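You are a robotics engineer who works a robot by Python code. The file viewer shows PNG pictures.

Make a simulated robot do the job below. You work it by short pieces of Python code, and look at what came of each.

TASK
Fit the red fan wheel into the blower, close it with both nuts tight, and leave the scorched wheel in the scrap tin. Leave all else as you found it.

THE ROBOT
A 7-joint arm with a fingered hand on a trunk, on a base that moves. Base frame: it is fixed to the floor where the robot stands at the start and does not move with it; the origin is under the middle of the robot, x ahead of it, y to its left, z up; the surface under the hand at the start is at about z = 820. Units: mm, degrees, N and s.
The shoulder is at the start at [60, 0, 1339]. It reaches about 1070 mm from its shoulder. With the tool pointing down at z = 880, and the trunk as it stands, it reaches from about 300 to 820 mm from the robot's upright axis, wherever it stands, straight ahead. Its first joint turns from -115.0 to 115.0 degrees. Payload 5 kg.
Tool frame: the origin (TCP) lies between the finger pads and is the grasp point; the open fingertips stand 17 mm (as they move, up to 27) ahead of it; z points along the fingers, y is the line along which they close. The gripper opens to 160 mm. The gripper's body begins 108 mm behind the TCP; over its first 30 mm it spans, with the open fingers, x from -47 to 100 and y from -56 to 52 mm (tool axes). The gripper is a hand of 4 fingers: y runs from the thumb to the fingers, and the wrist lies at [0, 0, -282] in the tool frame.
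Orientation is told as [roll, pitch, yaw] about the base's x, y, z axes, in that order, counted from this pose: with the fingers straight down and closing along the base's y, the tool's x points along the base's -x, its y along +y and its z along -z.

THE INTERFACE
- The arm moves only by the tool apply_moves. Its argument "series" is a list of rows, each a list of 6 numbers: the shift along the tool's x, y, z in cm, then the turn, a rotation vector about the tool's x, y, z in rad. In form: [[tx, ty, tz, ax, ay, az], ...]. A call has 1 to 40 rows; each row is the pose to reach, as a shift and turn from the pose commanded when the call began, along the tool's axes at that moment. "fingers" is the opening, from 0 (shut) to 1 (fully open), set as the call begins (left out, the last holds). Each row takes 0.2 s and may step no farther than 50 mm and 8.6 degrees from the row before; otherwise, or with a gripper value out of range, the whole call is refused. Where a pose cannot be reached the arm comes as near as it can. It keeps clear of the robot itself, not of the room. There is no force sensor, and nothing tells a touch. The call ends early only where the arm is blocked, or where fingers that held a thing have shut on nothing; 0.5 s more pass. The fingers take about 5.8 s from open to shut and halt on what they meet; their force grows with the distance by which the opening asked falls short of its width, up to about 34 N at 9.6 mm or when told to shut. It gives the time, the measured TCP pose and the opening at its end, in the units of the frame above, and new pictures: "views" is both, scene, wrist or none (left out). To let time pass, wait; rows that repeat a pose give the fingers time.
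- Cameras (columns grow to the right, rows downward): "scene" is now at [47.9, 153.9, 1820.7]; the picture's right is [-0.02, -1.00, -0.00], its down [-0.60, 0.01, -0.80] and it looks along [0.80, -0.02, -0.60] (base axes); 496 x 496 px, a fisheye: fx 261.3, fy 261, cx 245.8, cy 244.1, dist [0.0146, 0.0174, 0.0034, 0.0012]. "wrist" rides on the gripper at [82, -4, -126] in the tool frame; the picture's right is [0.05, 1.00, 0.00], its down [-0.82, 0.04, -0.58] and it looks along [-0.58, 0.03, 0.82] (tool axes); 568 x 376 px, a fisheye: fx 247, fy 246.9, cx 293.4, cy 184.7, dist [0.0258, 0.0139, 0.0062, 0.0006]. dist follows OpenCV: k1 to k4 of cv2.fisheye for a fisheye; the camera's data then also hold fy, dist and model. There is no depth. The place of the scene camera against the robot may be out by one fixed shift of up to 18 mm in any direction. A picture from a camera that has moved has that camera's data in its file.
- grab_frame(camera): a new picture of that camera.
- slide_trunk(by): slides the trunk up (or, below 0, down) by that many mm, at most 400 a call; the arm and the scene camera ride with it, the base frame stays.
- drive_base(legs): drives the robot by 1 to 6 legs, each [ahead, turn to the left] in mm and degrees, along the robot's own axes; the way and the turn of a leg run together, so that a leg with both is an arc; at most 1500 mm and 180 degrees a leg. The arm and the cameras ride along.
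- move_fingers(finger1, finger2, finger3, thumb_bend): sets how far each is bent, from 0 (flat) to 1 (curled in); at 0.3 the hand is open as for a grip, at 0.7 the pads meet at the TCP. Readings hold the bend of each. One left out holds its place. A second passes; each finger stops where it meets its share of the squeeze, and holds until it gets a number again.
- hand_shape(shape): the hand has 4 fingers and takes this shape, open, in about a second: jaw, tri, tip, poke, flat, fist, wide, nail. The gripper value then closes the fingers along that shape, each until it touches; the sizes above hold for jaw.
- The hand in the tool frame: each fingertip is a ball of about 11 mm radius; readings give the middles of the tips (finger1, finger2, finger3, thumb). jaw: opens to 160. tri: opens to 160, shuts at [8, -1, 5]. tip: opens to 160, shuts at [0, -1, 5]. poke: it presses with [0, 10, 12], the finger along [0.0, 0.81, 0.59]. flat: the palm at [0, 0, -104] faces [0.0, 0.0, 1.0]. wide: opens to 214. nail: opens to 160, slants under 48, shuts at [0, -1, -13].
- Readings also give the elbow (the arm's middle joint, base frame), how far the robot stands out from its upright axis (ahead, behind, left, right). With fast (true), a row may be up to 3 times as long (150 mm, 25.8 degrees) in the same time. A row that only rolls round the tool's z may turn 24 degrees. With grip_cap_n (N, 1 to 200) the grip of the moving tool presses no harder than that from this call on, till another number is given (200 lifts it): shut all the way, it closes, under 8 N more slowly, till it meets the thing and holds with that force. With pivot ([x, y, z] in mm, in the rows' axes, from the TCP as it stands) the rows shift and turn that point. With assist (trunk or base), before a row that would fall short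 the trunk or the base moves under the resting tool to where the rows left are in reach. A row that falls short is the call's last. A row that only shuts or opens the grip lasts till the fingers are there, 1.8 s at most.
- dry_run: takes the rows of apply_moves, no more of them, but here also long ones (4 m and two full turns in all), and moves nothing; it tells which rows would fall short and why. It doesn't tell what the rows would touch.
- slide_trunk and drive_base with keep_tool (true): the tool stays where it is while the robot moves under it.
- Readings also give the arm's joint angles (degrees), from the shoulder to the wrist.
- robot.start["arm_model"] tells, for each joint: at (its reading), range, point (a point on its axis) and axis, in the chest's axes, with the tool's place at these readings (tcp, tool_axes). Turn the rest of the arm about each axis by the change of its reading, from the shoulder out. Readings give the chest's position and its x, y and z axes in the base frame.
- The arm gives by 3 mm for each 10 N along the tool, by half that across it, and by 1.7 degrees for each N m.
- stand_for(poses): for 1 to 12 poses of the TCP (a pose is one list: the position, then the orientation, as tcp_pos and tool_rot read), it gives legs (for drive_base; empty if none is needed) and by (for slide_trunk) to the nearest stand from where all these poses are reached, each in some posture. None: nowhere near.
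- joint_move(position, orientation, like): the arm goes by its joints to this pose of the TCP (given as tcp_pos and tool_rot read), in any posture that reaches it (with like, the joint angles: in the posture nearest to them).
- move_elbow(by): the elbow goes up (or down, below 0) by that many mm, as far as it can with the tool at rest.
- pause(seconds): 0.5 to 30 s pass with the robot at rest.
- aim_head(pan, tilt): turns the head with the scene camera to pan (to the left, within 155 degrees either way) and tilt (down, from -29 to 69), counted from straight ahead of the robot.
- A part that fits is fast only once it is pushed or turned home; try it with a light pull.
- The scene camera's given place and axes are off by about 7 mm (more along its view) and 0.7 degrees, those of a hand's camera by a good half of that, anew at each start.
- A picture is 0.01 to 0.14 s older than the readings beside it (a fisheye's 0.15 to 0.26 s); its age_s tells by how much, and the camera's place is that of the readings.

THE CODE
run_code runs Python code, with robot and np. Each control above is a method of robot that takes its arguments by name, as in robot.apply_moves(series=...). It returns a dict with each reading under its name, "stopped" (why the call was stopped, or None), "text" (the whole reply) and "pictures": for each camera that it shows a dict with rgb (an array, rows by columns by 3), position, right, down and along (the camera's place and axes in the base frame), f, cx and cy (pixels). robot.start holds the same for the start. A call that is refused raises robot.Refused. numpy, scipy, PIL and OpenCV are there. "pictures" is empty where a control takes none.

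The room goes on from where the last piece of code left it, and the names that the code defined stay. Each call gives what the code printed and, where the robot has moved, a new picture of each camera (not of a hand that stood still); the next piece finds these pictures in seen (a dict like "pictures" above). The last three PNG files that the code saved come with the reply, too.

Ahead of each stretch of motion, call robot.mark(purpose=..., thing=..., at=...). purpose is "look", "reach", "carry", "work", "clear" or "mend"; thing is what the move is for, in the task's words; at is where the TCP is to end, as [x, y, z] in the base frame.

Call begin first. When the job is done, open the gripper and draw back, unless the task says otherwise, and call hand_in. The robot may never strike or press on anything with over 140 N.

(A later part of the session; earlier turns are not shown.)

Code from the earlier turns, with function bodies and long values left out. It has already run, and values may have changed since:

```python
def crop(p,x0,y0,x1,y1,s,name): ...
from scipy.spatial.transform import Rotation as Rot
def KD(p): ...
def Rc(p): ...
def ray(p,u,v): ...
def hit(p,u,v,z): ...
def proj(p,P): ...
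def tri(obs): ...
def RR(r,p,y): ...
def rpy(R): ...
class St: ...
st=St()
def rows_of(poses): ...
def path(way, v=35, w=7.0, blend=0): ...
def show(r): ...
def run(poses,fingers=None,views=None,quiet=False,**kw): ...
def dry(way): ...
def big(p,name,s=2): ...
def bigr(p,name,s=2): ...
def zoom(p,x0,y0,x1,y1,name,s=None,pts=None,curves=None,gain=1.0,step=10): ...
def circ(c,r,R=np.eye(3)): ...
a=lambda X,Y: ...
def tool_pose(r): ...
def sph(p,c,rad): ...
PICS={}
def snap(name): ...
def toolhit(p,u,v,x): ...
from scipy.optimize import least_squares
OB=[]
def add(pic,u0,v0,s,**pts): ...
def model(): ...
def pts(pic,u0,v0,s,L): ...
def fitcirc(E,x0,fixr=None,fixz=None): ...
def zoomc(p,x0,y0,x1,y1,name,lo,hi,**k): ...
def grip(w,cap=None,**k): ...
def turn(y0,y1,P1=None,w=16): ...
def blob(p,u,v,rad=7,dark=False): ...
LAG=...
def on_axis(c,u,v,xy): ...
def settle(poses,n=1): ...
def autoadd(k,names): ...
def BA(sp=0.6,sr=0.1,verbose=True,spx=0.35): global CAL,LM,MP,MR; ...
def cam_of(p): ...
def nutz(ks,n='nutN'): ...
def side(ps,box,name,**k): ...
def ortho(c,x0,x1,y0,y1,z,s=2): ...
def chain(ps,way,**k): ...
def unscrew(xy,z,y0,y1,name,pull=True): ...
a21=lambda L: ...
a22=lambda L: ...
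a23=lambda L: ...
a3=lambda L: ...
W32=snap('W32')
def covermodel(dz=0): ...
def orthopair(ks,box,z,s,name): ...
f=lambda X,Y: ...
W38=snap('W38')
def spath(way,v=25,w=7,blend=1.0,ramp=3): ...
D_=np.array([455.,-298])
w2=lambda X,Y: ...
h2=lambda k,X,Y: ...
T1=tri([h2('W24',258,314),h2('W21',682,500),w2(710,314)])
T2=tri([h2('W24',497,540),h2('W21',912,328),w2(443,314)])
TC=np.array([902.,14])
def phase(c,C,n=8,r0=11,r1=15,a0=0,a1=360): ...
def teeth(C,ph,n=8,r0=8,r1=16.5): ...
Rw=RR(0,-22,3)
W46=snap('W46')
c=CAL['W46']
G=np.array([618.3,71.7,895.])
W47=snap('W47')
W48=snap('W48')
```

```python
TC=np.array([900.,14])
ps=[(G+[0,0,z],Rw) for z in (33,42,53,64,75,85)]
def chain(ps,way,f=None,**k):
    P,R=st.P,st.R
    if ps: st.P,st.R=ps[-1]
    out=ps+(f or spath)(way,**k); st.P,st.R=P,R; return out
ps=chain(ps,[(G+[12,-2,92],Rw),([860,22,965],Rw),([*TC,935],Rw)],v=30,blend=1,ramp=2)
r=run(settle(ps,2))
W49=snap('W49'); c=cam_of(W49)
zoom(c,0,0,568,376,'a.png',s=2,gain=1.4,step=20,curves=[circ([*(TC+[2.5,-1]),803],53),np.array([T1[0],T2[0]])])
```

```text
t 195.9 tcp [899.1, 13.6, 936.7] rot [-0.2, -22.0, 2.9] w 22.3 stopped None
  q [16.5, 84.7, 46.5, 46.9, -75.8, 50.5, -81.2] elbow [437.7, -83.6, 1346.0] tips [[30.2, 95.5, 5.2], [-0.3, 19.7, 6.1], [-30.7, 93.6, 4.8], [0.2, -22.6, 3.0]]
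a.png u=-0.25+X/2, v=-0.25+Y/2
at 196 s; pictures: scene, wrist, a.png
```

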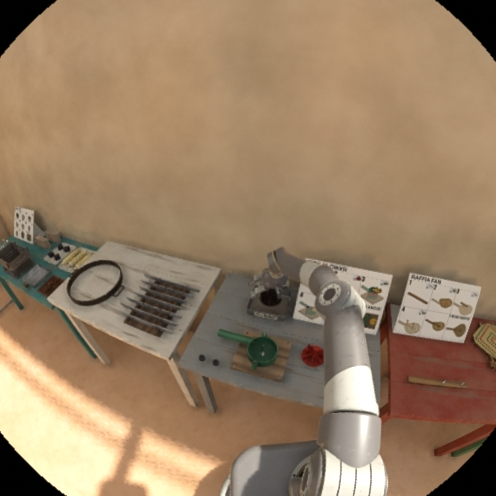

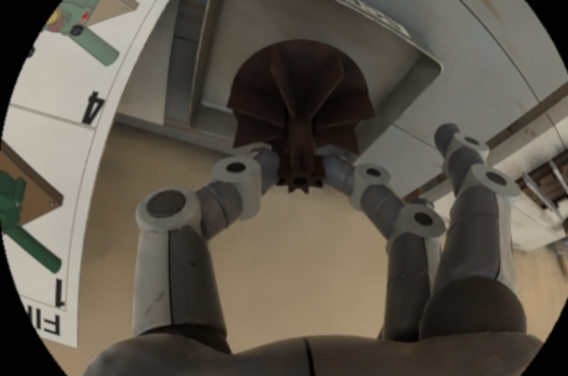

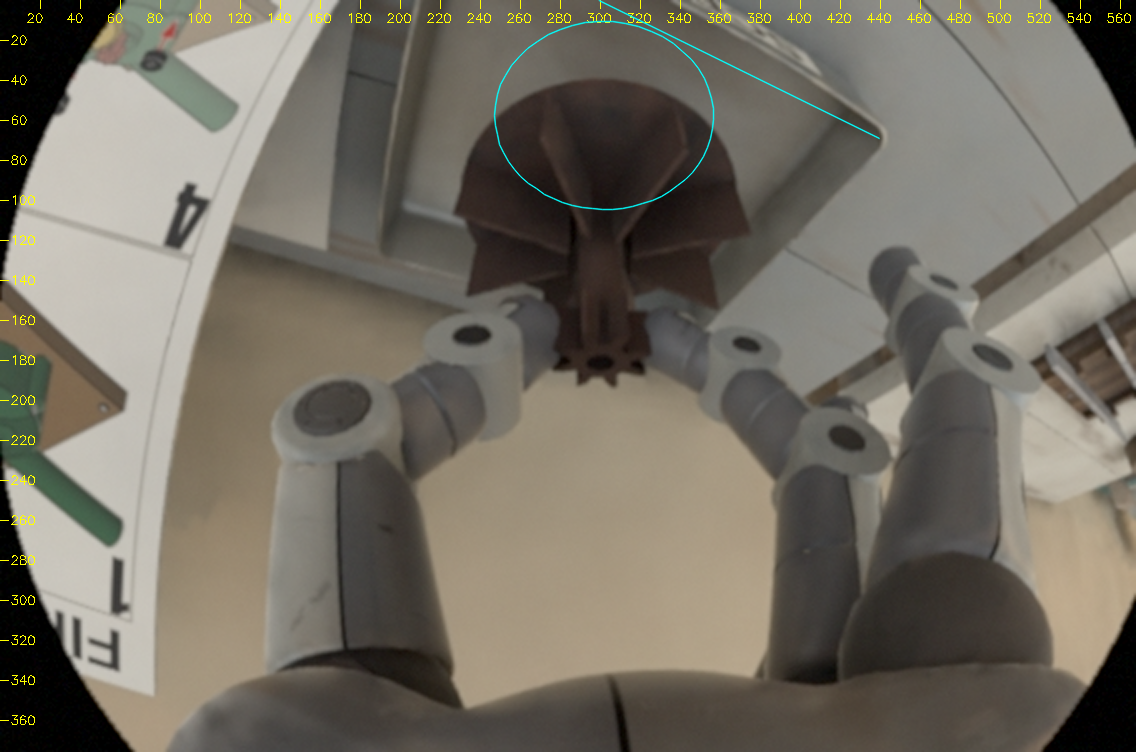

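```python
r=run([(np.array([*TC,z]),Rw) for z in (929,918,904,891,881,875,871.5,870,870,870)])
W50=snap('W50'); print(cam_of(W50)['P'])
side([W49,W50],(200,20,410,230),'a.png',gain=2.0,s=3,step=20)
```

```text
t 198.4 tcp [898.8, 15.3, 872.7] rot [-0.1, -22.0, 2.9] w 22.5 stopped None
  q [13.9, 91.8, 45.5, 39.6, -74.6, 47.5, -83.1] elbow [443.2, -67.5, 1299.4] tips [[30.2, 95.5, 5.2], [-0.3, 19.7, 6.1], [-30.4, 95.0, 3.9], [-0.3, -23.8, 3.9]]
[899.28  14.25 872.57]
tmp.jpg u=199.67+X/3, v=19.67+Y/3
tmp.jpg u=199.67+X/3, v=19.67+Y/3
at 198 s; pictures: scene, wrist, a.png
```

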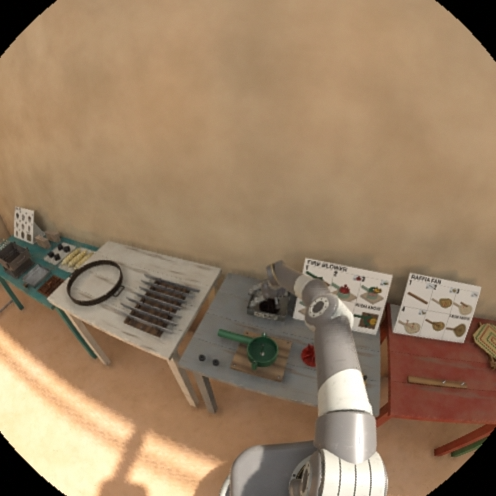

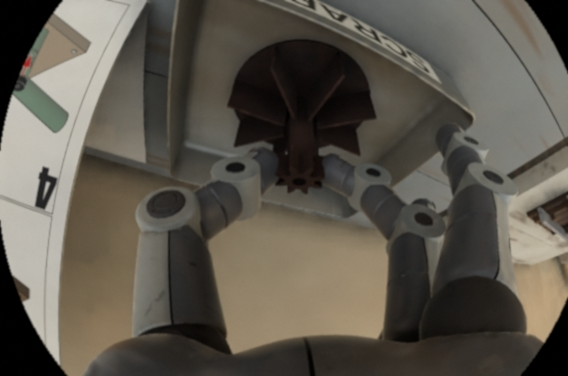

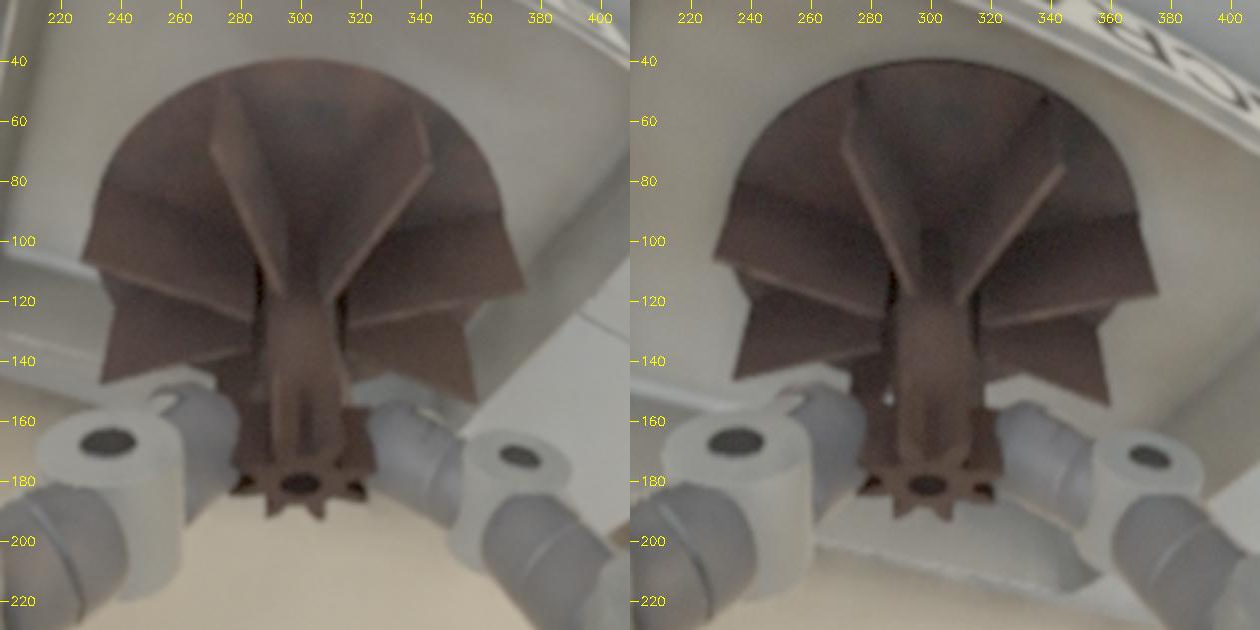

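```python
robot.mark(purpose='clear',thing='scorched wheel',at=[*TC,920])
r=run([(np.array([*TC,871.5]),Rw)]*5,fingers=48/160,quiet=True)
Rr=RR(0,-22,-6.5); GR=np.array([602.4,-152.8,868.2])
robot.mark(purpose='reach',thing='red fan wheel',at=GR.tolist())
ps=[(np.array([*TC,z]),Rw) for z in (877,889)]
ps=chain(ps,[([880,14,925],Rw),([740,-10,945],RR(0,-22,0)),(GR+[15,15,60],Rr),(GR+[0,0,22],Rr)],v=30,blend=1,ramp=2)
r=run(settle(ps,2))
W51=snap('W51'); LAG['W51']=[-.3,-.3,-1,0,0,0]; big(W51,'a.png')
```

```text
t 204.0 tcp [603.1, -152.0, 893.0] rot [0.2, -22.0, -6.5] w 47.7 stopped None
  q [48.0, 62.4, 33.7, 113.4, -129.2, 25.7, -4.9] elbow [316.1, -250.9, 1488.1] tips [[29.8, 124.8, -15.1], [0.1, 34.1, 5.5], [-29.6, 125.1, -15.2], [-0.4, -36.7, 4.2]]
at 204 s; pictures: scene, wrist, a.png
```

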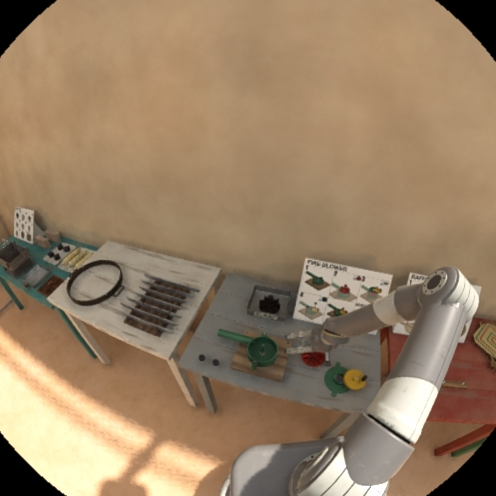

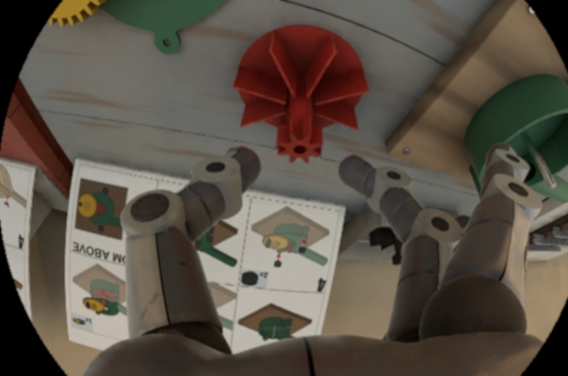

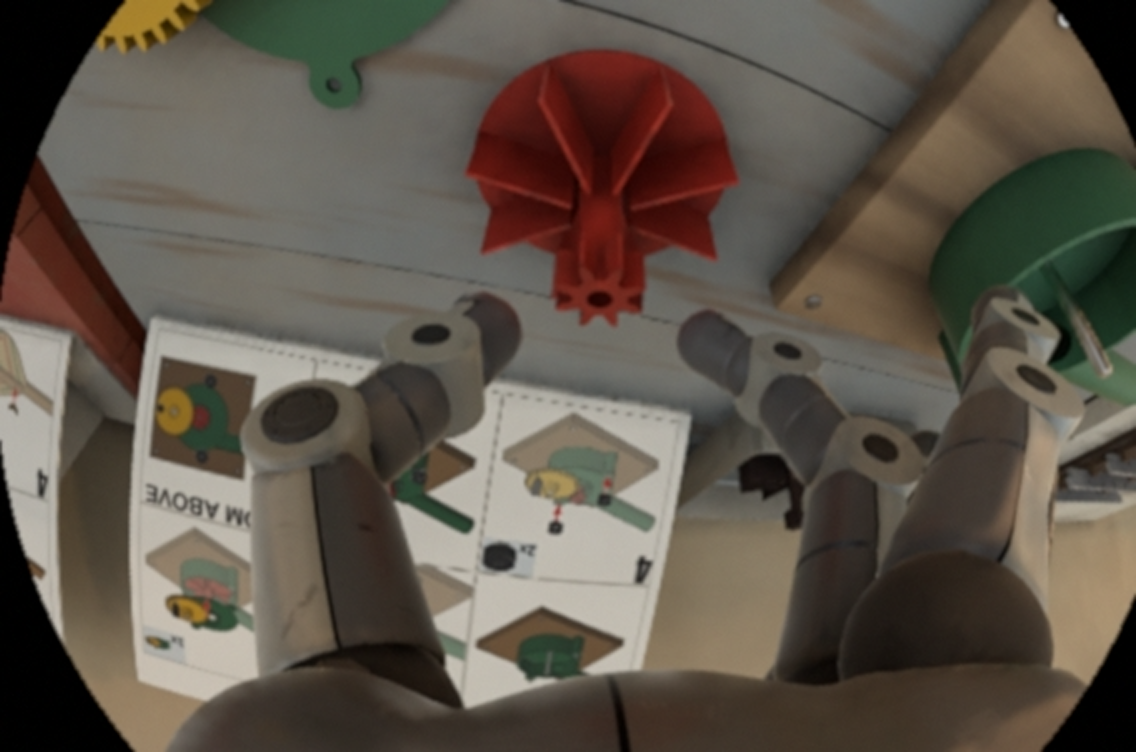

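```python
autoadd('W51',['s4','red'])
BA(verbose=False); c=CAL['W51']; print(c['P']-c['cmdP'],cam_of(W51)['P']-c['cmdP'],LM['red'])
print(c['R'].T@(LM['red']-c['P']),CAL['W46']['R'].T@(LM['pin']-CAL['W46']['P']))
side([W46,W51],(200,10,410,190),'a.png',gain=2.0,s=4,step=20)
```

```text
W51 s4 [407.2 147.5] [-0.4  1.7]
W51 red [300.2 145.8] [-0.9  3.4]
rms 0.247960331117916 [('W2', 'c3', [-1.0, 0.2]), ('W8', 's3', [1.1, 0.2]), ('W8b', 's3', [1.0, 0.3]), ('W33', 's4', [1.0, 0.4])]
[2.28 0.05 2.78] [ 3.14 -0.43  4.1 ] [ 605.54 -153.67  873.  ]
[ 6.64 -0.88 18.87] [ 4.86  0.15 15.68]
tmp.jpg u=199.62+X/4, v=9.62+Y/4
tmp.jpg u=199.62+X/4, v=9.62+Y/4
at 204 s; pictures: a.png
```

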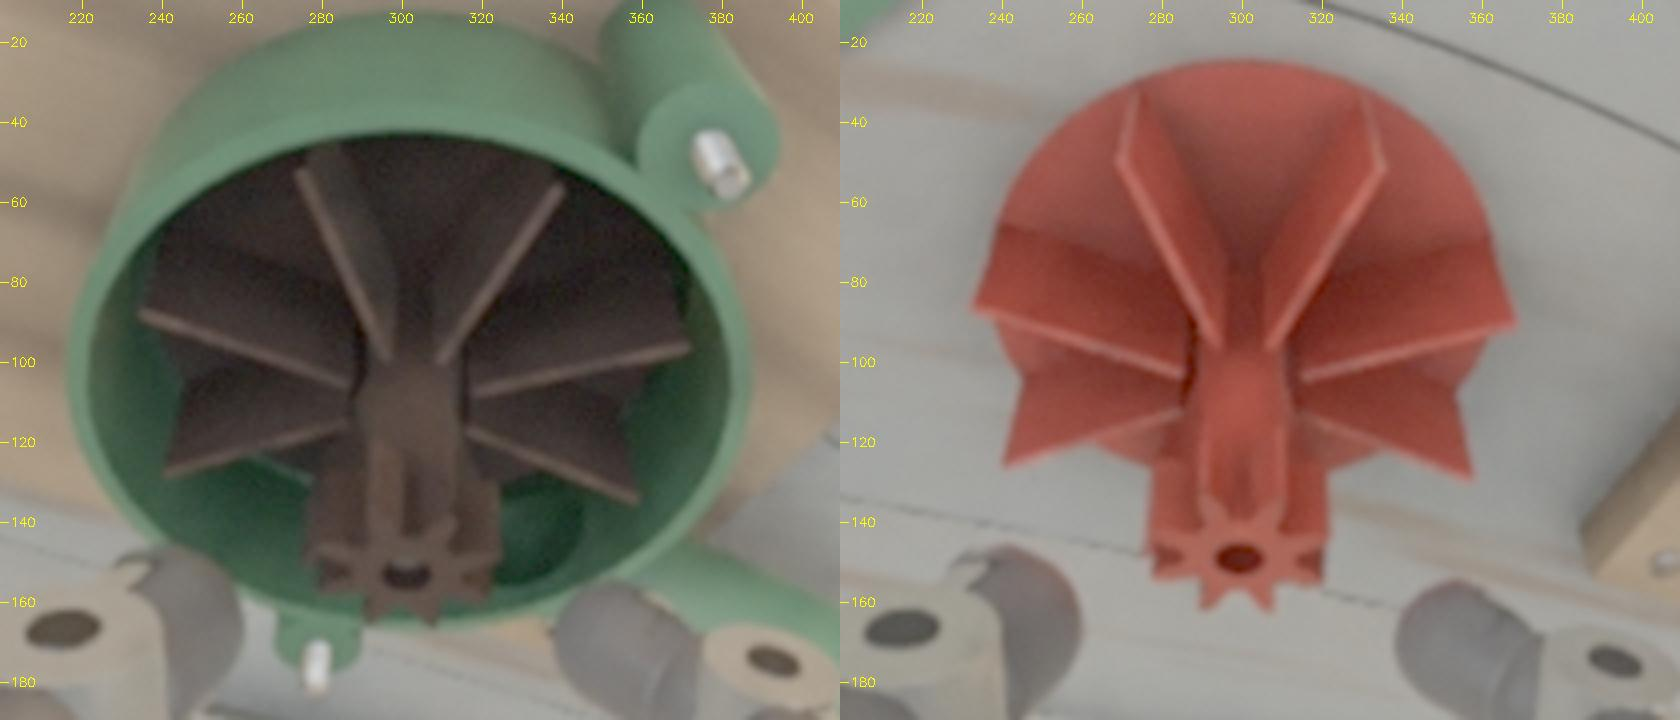

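```python
GR=st.P+st.R@np.array([9.64,-.88,21.6]); Rr=RR(0,-22,-5.8); print(GR)
P0=st.P.copy()
r=run([(P0+(GR-P0)*t,Rr) for t in (.25,.6,.88,1,1)])
r=grip(0,20)
W52=snap('W52'); print(blob(W52,299,180,6,True),blob(W47,299,180,6,True),cam_of(W52)['P']-GR)
side([W48,W52],(200,20,410,230),'a.png',gain=2.0,s=4,step=20)
```

```text
[ 601.46 -153.58  866.56]
t 205.1 tcp [600.5, -153.5, 867.9] rot [0.2, -22.2, -6.0] w 47.7 stopped None
  q [48.5, 66.4, 33.5, 111.7, -133.7, 26.9, -3.8] elbow [318.6, -259.5, 1461.3] tips [[29.8, 124.8, -15.1], [0.1, 34.1, 5.5], [-29.6, 125.1, -15.2], [-0.4, -36.7, 4.2]]
t 207.0 tcp [600.6, -153.4, 868.0] rot [0.2, -22.2, -6.0] w 23.5 stopped None
  q [48.5, 66.4, 33.5, 111.7, -133.7, 26.9, -3.8] elbow [318.6, -259.5, 1461.3] tips [[31.1, 112.0, -4.1], [0.3, 20.8, 6.6], [-30.4, 106.2, 0.0], [0.4, -24.3, 3.9]]
(np.float64(299.77334803630504), np.float64(184.24234455848674)) (np.float64(298.30089297703773), np.float64(180.85662011548277)) [1.   0.95 0.43]
tmp.jpg u=199.62+X/4, v=19.62+Y/4
tmp.jpg u=199.62+X/4, v=19.62+Y/4
at 207 s; pictures: scene, wrist, a.png
```

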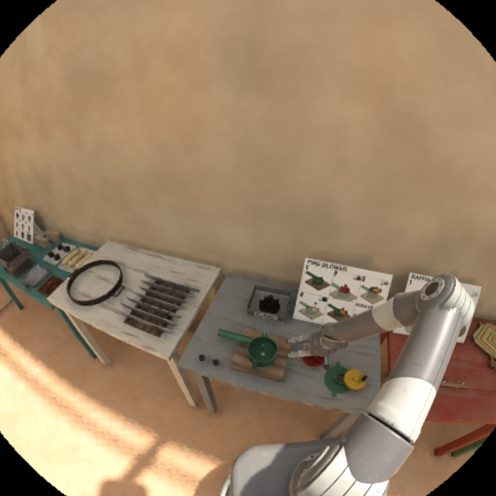

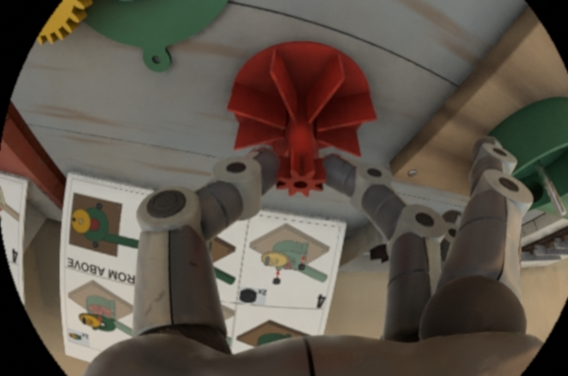

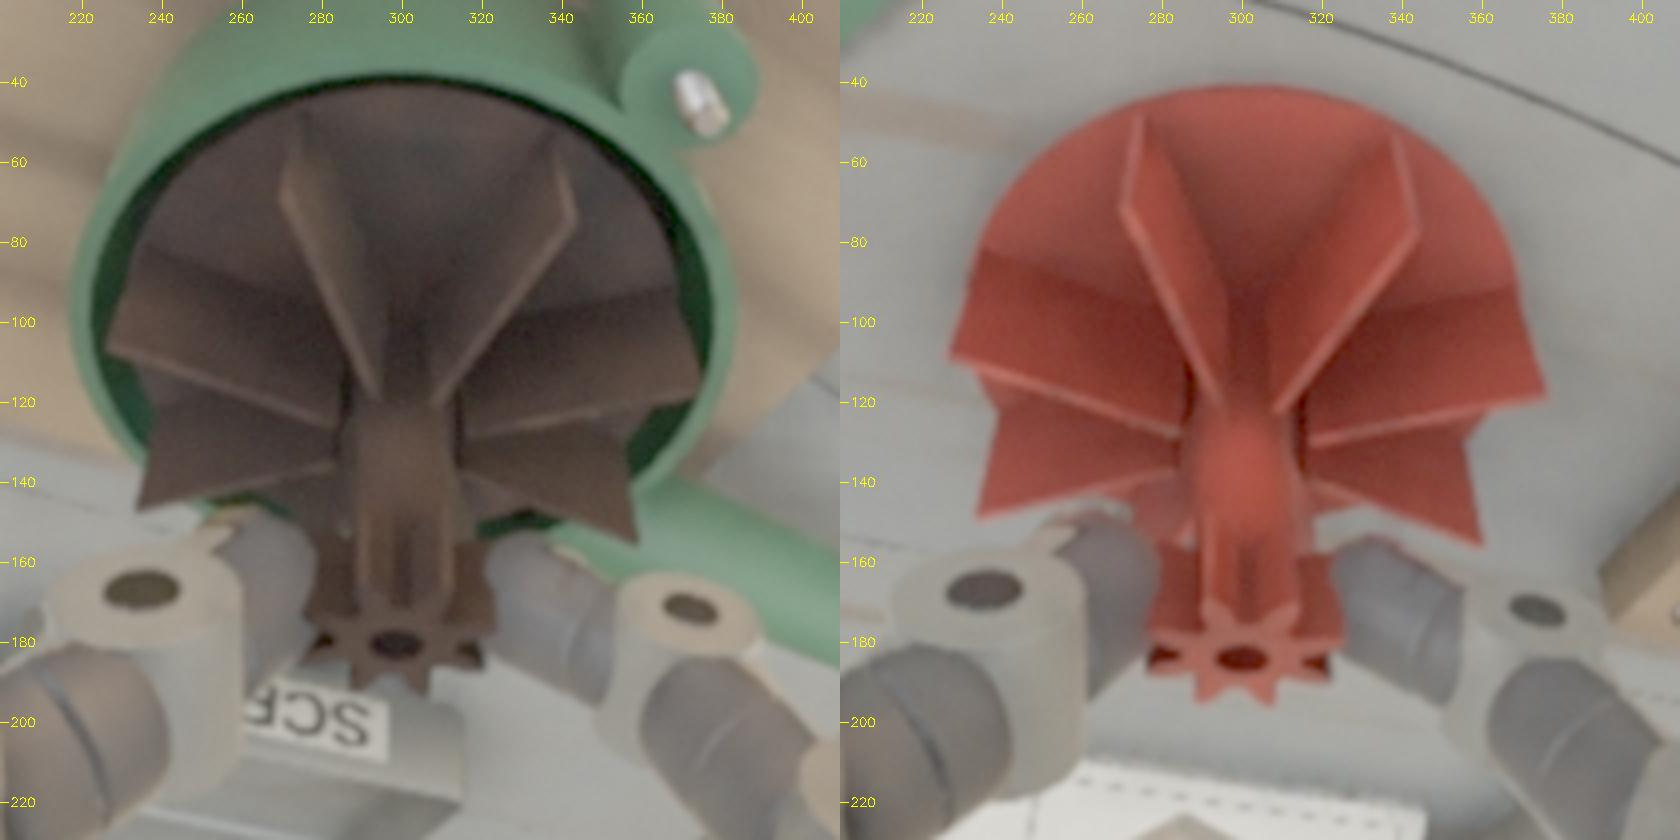

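```python
robot.mark(purpose='carry',thing='red fan wheel',at=[618.3,71,893])
G2=np.array([618.3,70.9,970.])
ps=[(GR+[0,0,z],Rr) for z in (3,10,22)]
ps=chain(ps,[(GR+[0,10,95],Rr),([610,-50,982],RR(0,-22,-2)),(G2+[0,0,10],Rw),(G2,Rw)],v=26,blend=1,ramp=2)
r=run(settle(ps,3))
W53=snap('W53'); print(blob(W53,299,183,6,True),cam_of(W53)['P']-G2)
side([W52,W53],(200,10,410,230),'a.png',gain=2.0,s=4,step=20)
big(W53,'b.png')
```

```text
t 211.2 tcp [618.4, 70.8, 971.8] rot [-0.2, -21.8, 3.0] w 24.2 stopped None
  q [26.6, 53.4, 40.4, 117.9, -114.2, 33.9, -6.1] elbow [366.3, -125.6, 1544.6] tips [[29.8, 94.3, 3.9], [0.3, 20.8, 6.6], [-29.5, 101.8, 2.0], [0.9, -22.3, 2.9]]
(np.float64(300.20064926094767), np.float64(184.80929686420774)) [1.71 0.17 2.35]
tmp.jpg u=199.62+X/4, v=9.62+Y/4
tmp.jpg u=199.62+X/4, v=9.62+Y/4
at 211 s; pictures: scene, wrist, a.png, b.png
```

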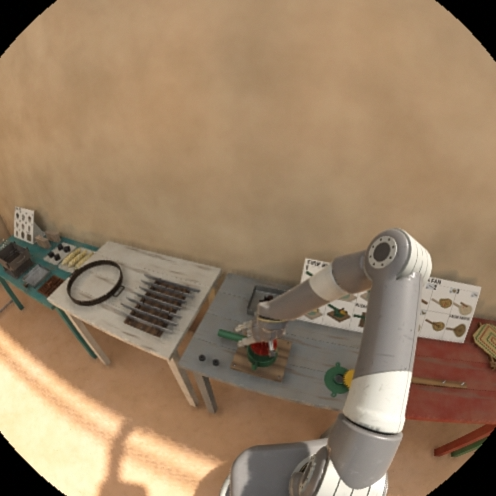

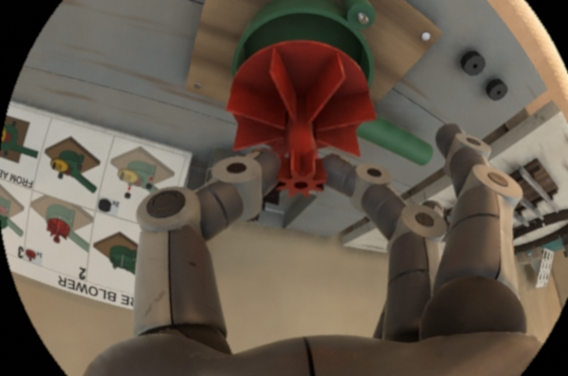

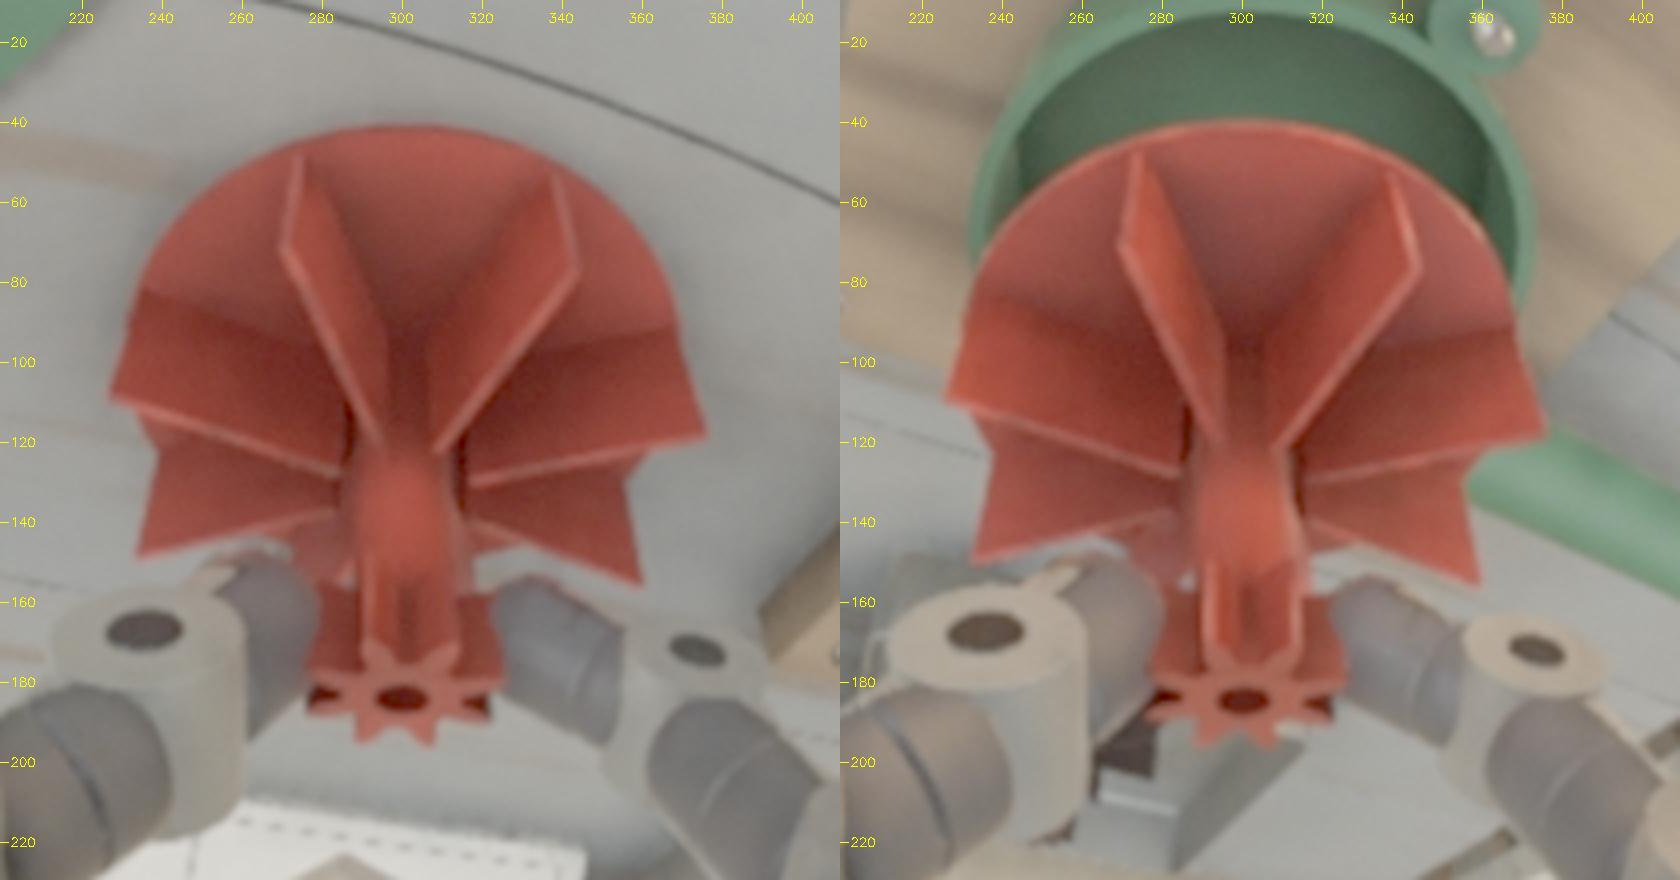

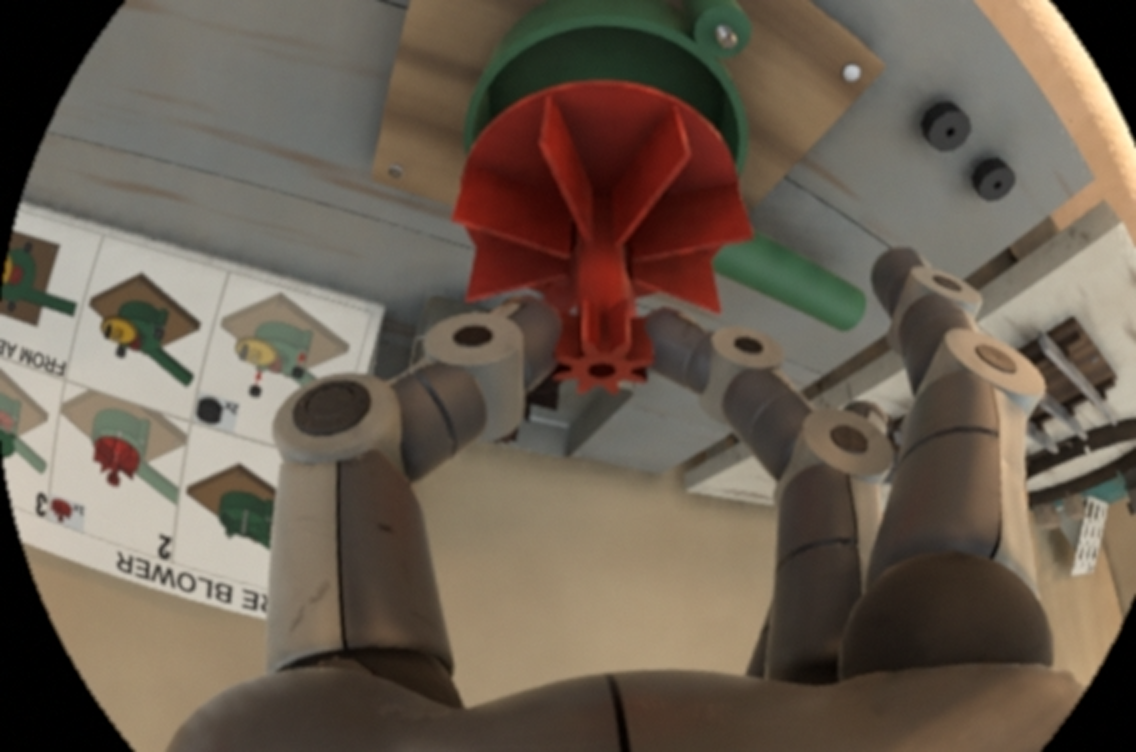

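```python
autoadd('W47',['s2','s4','red']);autoadd('W48',['s2','s4','red']);autoadd('W53',['s2','s4']);autoadd('W52',['s4'])
OB+= [('W46','nutA',*blob(W46,497.7,95.8,3.5,True)),('W46','nutB',*blob(W46,519,122.5,3.5,True)),('W53','nutA',*blob(W53,475.2,65.7,3.5,True)),('W53','nutB',*blob(W53,498,92.2,3.5,True)),('W32','nutA',*blob(W32,309,61,8,True)),('W32','nutB',299.66,169.5),('W20','nutA',299.37,169.93)]
autoadd('W20',['s2'])
BA(verbose=False); print(LM['nutA'],LM['nutB'],LM['axle'])
TP=dict(W47=(19.62,[(283,192),(578,216),(708,393),(646,546),(137,508),(106,346)]),W48=(19.62,[(280,190),(577,216),(702,394),(639,546),(135,511),(105,350)]),
W52=(9.62,[(282,246),(577,272),(708,435),(644,587),(135,557),(109,398)]),W53=(9.62,[(281,243),(579,268),(708,436),(641,587),(131,561),(104,400)]),W51=(9.62,[(279,158),(543,168),(678,323),(634,480),(163,466),(132,306)]))
UV={k:np.array([(199.62+X/4,v0+Y/4) for X,Y in L]+[blob(PICS[k],299.5,149 if k=='W51' else 182.5,6,True)]) for k,(v0,L) in TP.items()}
ang=np.radians([202.5,157.5,112.5,67.5,-67.5,-112.5])
ks=list(TP)
def wp(x,m):
    R=Rot.from_euler('xyz',[x[3],x[4],0],degrees=True).as_matrix()@Rot.from_euler('z',x[5],degrees=True).as_matrix()
    M=np.r_[np.c_[m[0]*np.cos(ang),m[0]*np.sin(ang),-m[1]*np.ones(6)],[[0,0,0]],[[0,0,-71]]]
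    return x[:3]+M@R.T
def res(x):
    r=[]
    for i,k in enumerate(ks):
        e=x[2+6*i:8+6*i]; r+=list(((proj(CAL[k],wp(e,x[:2])[:7])-UV[k])/np.array([.5]*6+[.25])[:,None]).ravel())
        if k=='W51': r+=list((e[:3]-LM['red'])/.4)+list(e[3:5]/.2)
        if k=='W47': r+=list((e[:3]-LM['pin'])/.6)+list(e[3:5]/.6)
    return r
x0=[53,40]
for k in ks: x0+=list(CAL[k]['P']+[2,0,5 if k!='W51' else -18])+[0,0,rpy(CAL[k]['R'])[2]]
s=least_squares(res,x0); print(s.x[:2],s.cost)
for i,k in enumerate(ks): e=s.x[2+6*i:8+6*i]; print(k,e,'bottom',wp(e,s.x[:2])[7],'P-cmd',CAL[k]['P']-CAL[k]['cmdP'])
```

```text
W47 s2 [456.6  77.1] [ 0.9 -0.8]
W47 s4 [174.2 129.4] [ 0.1 -1.1]
W47 red [ 31.  123.1] [-0.5 -0.8]
W48 s2 [443.   58.5] [-0.2  0.7]
W48 s4 [183.1 109.6] [-0.2 -0.2]
W48 red [49.4 99.5] [0.2 0.6]
W53 s2 [424.3  34.6] [1.4 1.2]
W53 s4 [197.   83.5] [ 0.7 -0.3]
W52 s4 [411.1 172. ] [ 1.2 -0.5]
W20 s2 [286.2  27.7] [-1.9  3.1]
rms 0.23917668016326277 [('W2', 'c3', [-1.0, 0.2]), ('W3', 'pin', [0.2, 0.9]), ('W8', 's3', [1.1, 0.2]), ('W8b', 's3', [1.0, 0.3]), ('W33', 's4', [0.9, 0.4])]
[588.35 268.06 816.73] [610.9  328.75 816.37] [620.97  70.79 895.55]
[53.06 41.07] 29.175985769889838
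W47 [621.07  70.51 899.89   0.55  -0.42   2.4 ] bottom [621.59  71.19 828.9 ] P-cmd [ 1.81 -0.1  -0.03]
W48 [619.83  71.29 928.45  -0.31  -1.4    1.98] bottom [621.56  70.9  857.47] P-cmd [0.54 0.55 0.66]
W52 [ 605.77 -153.85  872.66   -0.19    0.94   -6.62] bottom [ 604.6  -154.09  801.67] P-cmd [1.32 0.23 0.4 ]
W53 [621.75  70.57 978.74  -1.52   0.55   1.85] bottom [621.07  68.68 907.77] P-cmd [ 1.62 -0.48  1.88]
W51 [ 605.41 -153.67  872.99    0.05    0.11   -4.23] bottom [ 605.27 -153.6   801.99] P-cmd [2.23 0.12 2.69]
at 211 s; pictures: none, as the robot has not moved
```

```python
Rw2=Rot.from_euler('x',1.2,degrees=True).as_matrix()@Rw
G3=np.array([618.3,71.6])
r=run([(np.array([*G3,z]),Rw2) for z in (968,964,961,959,957,955,953,951,951,951)])
W54=snap('W54'); print(blob(W54,299,183,6,True),cam_of(W54)['P']-st.P)
side([W53,W54],(200,10,410,230),'a.png',gain=2.0,s=4,step=20)
```

```text
t 213.3 tcp [618.1, 71.6, 952.3] rot [1.4, -21.9, 2.3] w 24.2 stopped None
  q [27.1, 56.4, 39.8, 117.2, -118.9, 33.2, -2.5] elbow [375.7, -132.6, 1527.5] tips [[29.8, 94.3, 3.9], [0.3, 20.8, 6.6], [-29.5, 101.8, 2.0], [0.9, -22.3, 2.9]]
(np.float64(300.18424002069145), np.float64(184.73808086904046)) [1.68 0.48 1.05]
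tmp.jpg u=199.62+X/4, v=9.62+Y/4
tmp.jpg u=199.62+X/4, v=9.62+Y/4
at 213 s; pictures: scene, wrist, a.png
```

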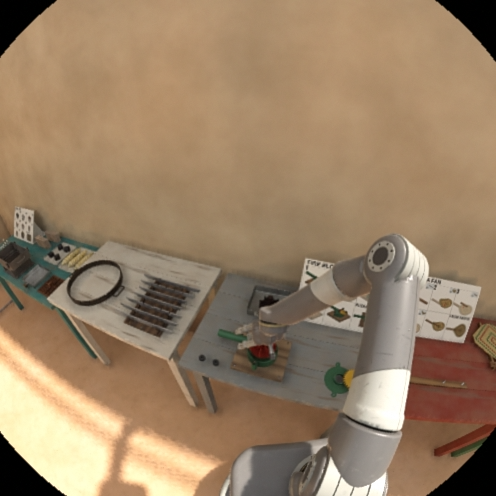

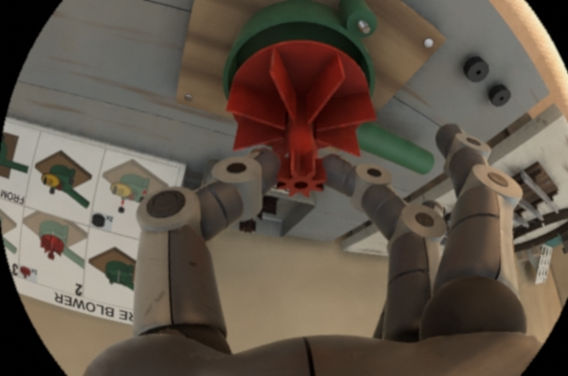

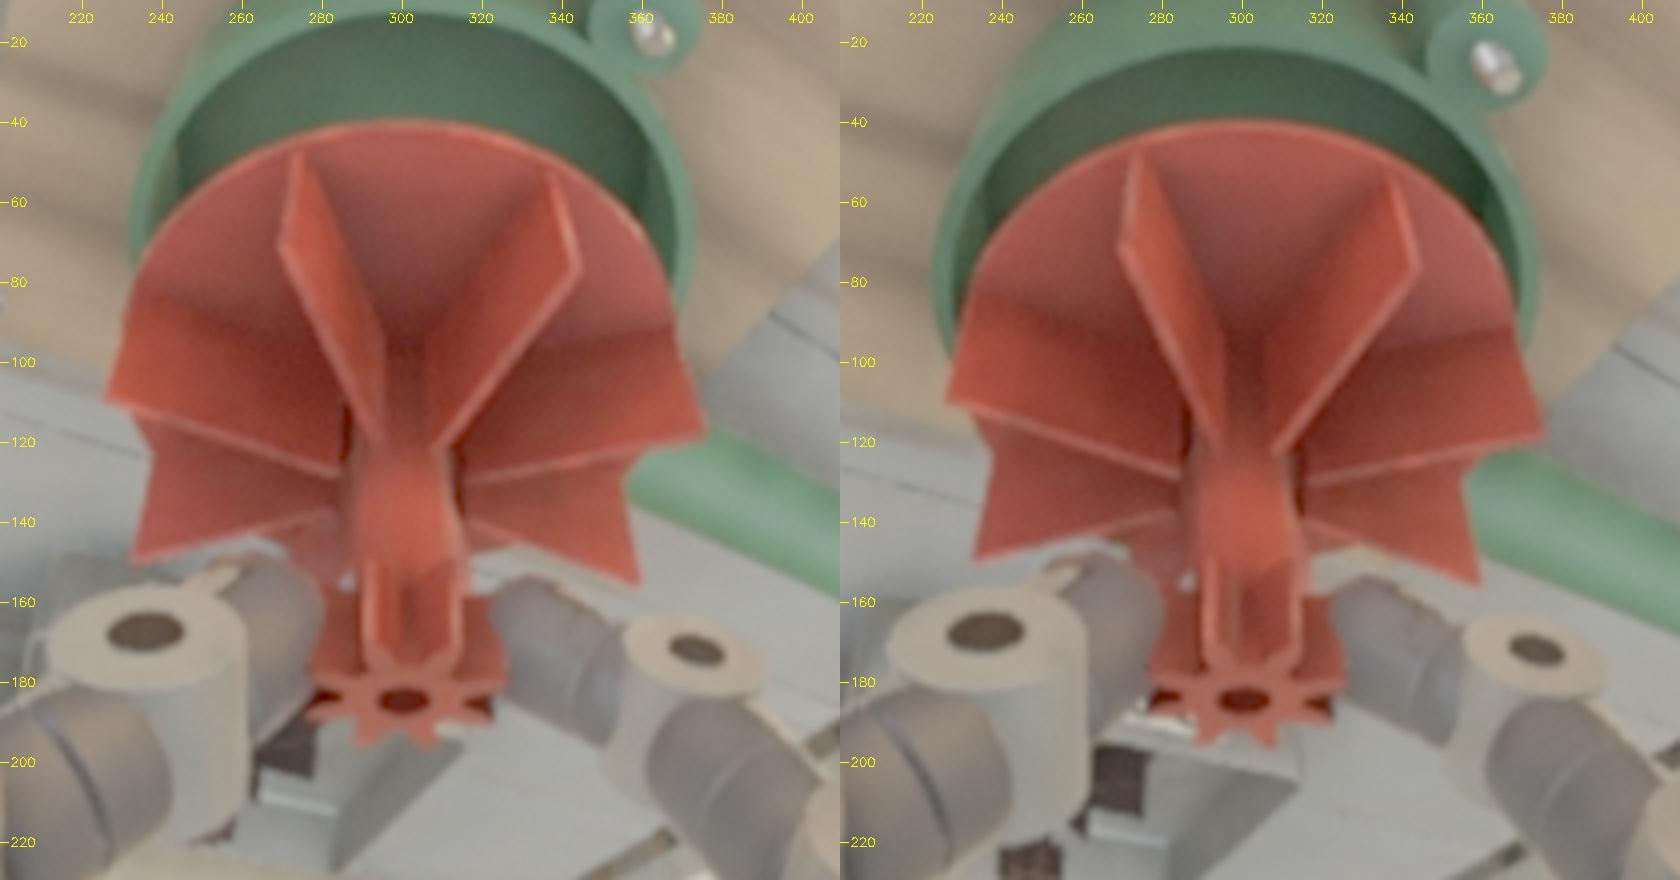

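```python
Rw3=Rot.from_euler('z',.8,degrees=True).as_matrix()@Rw2
G3=np.array([617.9,71.4])
r=run([(np.array([*G3,z]),Rw3) for z in (947,941,933,925,917,909,902,897,894,892,890,889.5,889.5,889.5)])
W55=snap('W55'); print(blob(W55,299,183,6,True),cam_of(W55)['P']-st.P)
autoadd('W55',['s2','s4']);BA(verbose=False);c=CAL['W55'];print(c['P'],on_axis(c,*blob(W55,299,183,6,True),LM['axle']),on_axis(CAL['W47'],*blob(W47,299,183,6,True),LM['axle']))
side([W47,W55],(200,10,410,230),'a.png',gain=2.0,s=4,step=20)
```

```text
t 216.2 tcp [617.9, 72.8, 892.3] rot [1.3, -22.0, 3.2] w 24.5 stopped None
  q [26.0, 64.9, 37.4, 113.5, -130.1, 34.8, 2.6] elbow [397.7, -138.2, 1473.4] tips [[29.8, 94.3, 3.9], [-0.1, 20.6, 5.2], [-29.5, 101.8, 2.0], [0.9, -22.3, 2.9]]
(np.float64(300.04314463587656), np.float64(185.59048791081509)) [2.1  1.05 1.95]
W55 s2 [454.4  77.9] [1.8 0.2]
W55 s4 [168.5 132.2] [ 1.9 -0.4]
rms 0.23826054371956815 [('W2', 'c3', [-1.0, 0.2]), ('W3', 'pin', [0.2, 0.9]), ('W8', 's3', [1.1, 0.2]), ('W8b', 's3', [1.0, 0.3]), ('W33', 's4', [0.9, 0.3])]
[620.18  70.99 891.65] (array([620.99,  70.69, 899.75]), np.float64(0.13157145113643842)) (array([621.01,  70.49, 899.79]), np.float64(0.32941976591346206))
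tmp.jpg u=199.62+X/4, v=9.62+Y/4
tmp.jpg u=199.62+X/4, v=9.62+Y/4
at 216 s; pictures: scene, wrist, a.png
```

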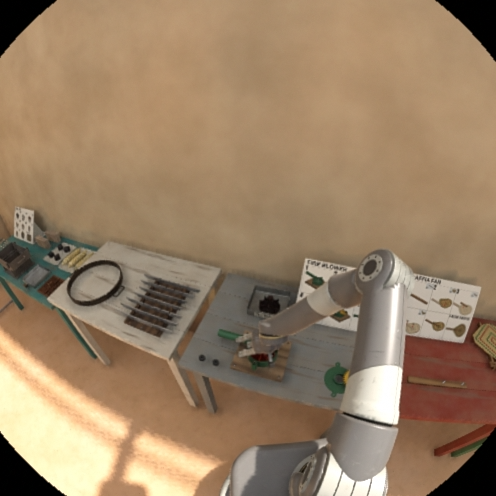

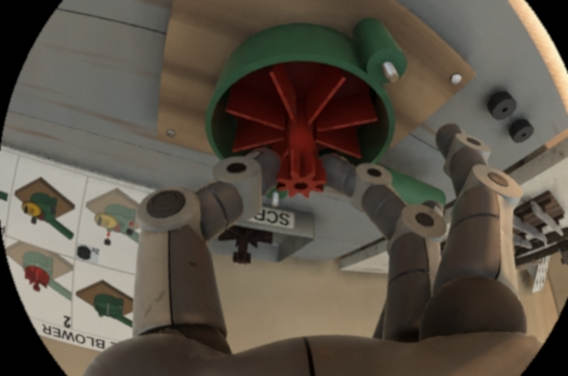

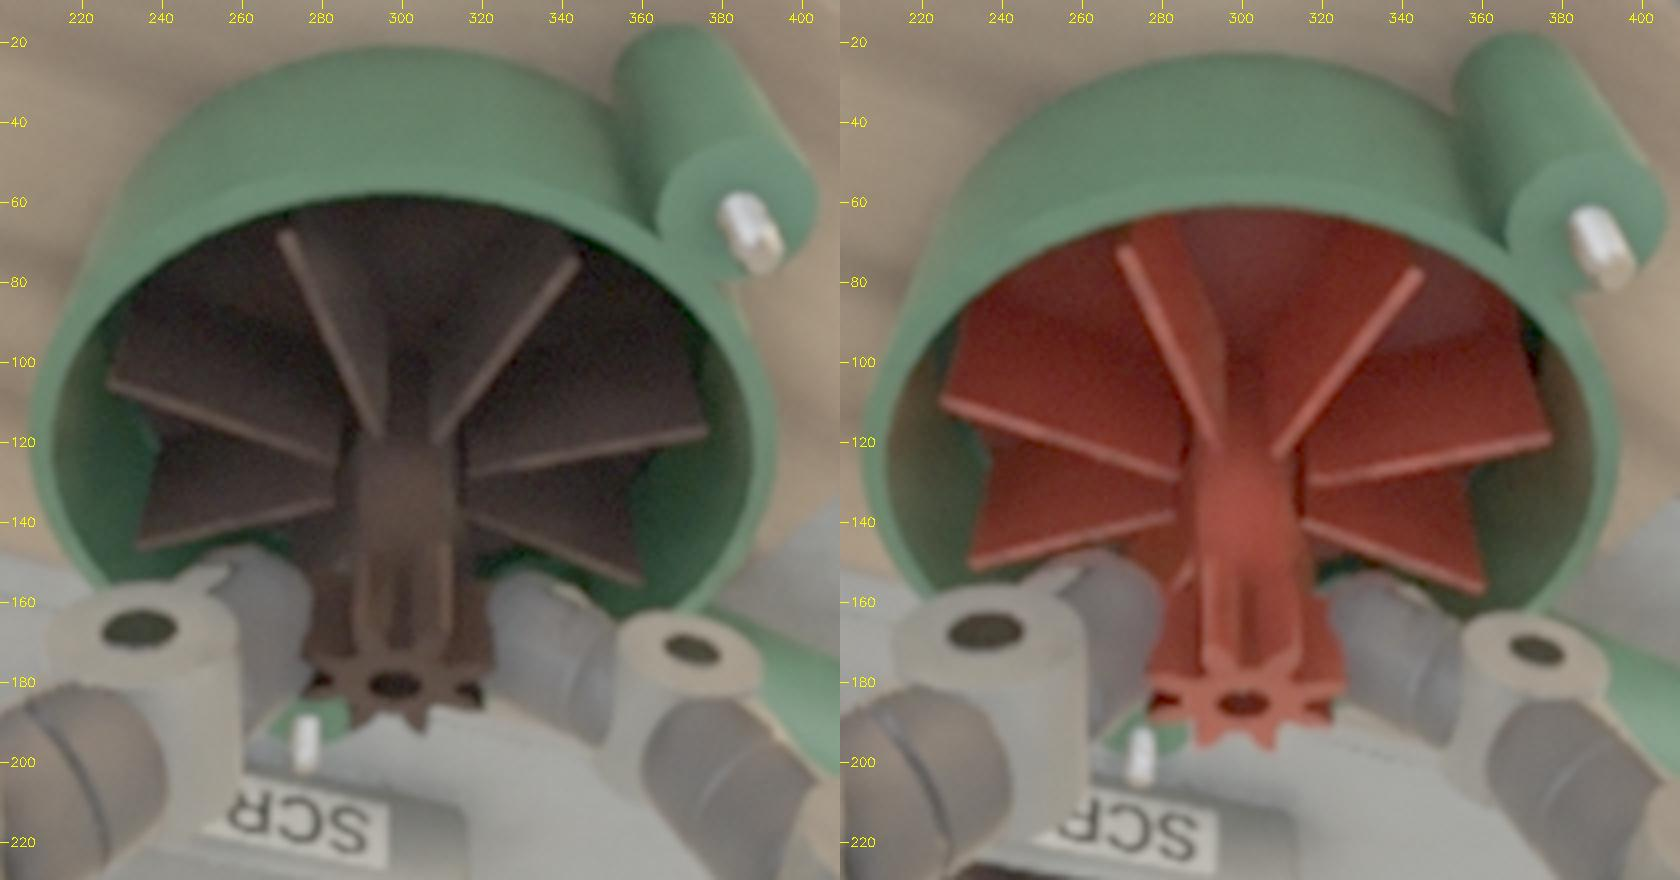

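```python
robot.mark(purpose='clear',thing='red fan wheel',at=[*G3,930])
r=run([(np.array([*G3,891.]),Rw3)]*5,fingers=60/160,quiet=True)
robot.mark(purpose='reach',thing='blower cover',at=[*D_,831])
Rg=RR(0,0,-110)
ps=[(np.array([*G3,z]),Rw3) for z in (896,908,922)]
ps=chain(ps,[([600,30,945],RR(0,-19,-12)),([480,-240,935],RR(0,-2,-100)),([*D_,890],Rg)],v=30,w=8.3,blend=1.2,ramp=2)
r=run(ps,fingers=1.0)
st.last=robot.hand_shape(shape='jaw')
W56=snap('W56')
r=run(settle(spath([([*D_,831],Rg)],v=16,ramp=2),3),fingers=120/160)
W57=snap('W57')
print(blob(W57,303,190,14),blob(W38,303,190,14),cam_of(W57)['P']-st.P)
side([W38,W57],(150,0,470,290),'a.png',gain=1.5,s=3,step=20)
```

```text
t 222.4 tcp [455.0, -298.8, 890.3] rot [-0.2, 0.0, -110.2] w 158.4 stopped None
  q [69.2, 63.7, 38.2, 108.0, -80.5, 42.2, 24.4] elbow [210.0, -328.9, 1482.9] tips [[30.0, 124.8, -14.5], [-0.4, 90.1, 5.4], [-30.2, 123.4, -15.3], [-0.6, -93.0, 3.8]]
t 225.2 tcp [455.0, -296.7, 830.2] rot [-0.2, 0.0, -110.2] w 119.7 stopped None
  q [66.2, 70.6, 34.1, 103.8, -85.3, 38.6, 29.4] elbow [232.9, -333.4, 1439.4] tips [[29.5, 70.4, 6.9], [0.5, 69.1, 6.2], [-29.7, 70.3, 7.4], [-0.9, -73.6, 3.8]]
(np.float64(300.5298118656376), np.float64(192.80948862580854)) (np.float64(301.7501068461856), np.float64(191.26725274497562)) [ 1.83  0.66 -0.11]
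tmp.jpg u=149.67+X/3, v=-0.33+Y/3
tmp.jpg u=149.67+X/3, v=-0.33+Y/3
at 225 s; pictures: scene, wrist, a.png
```

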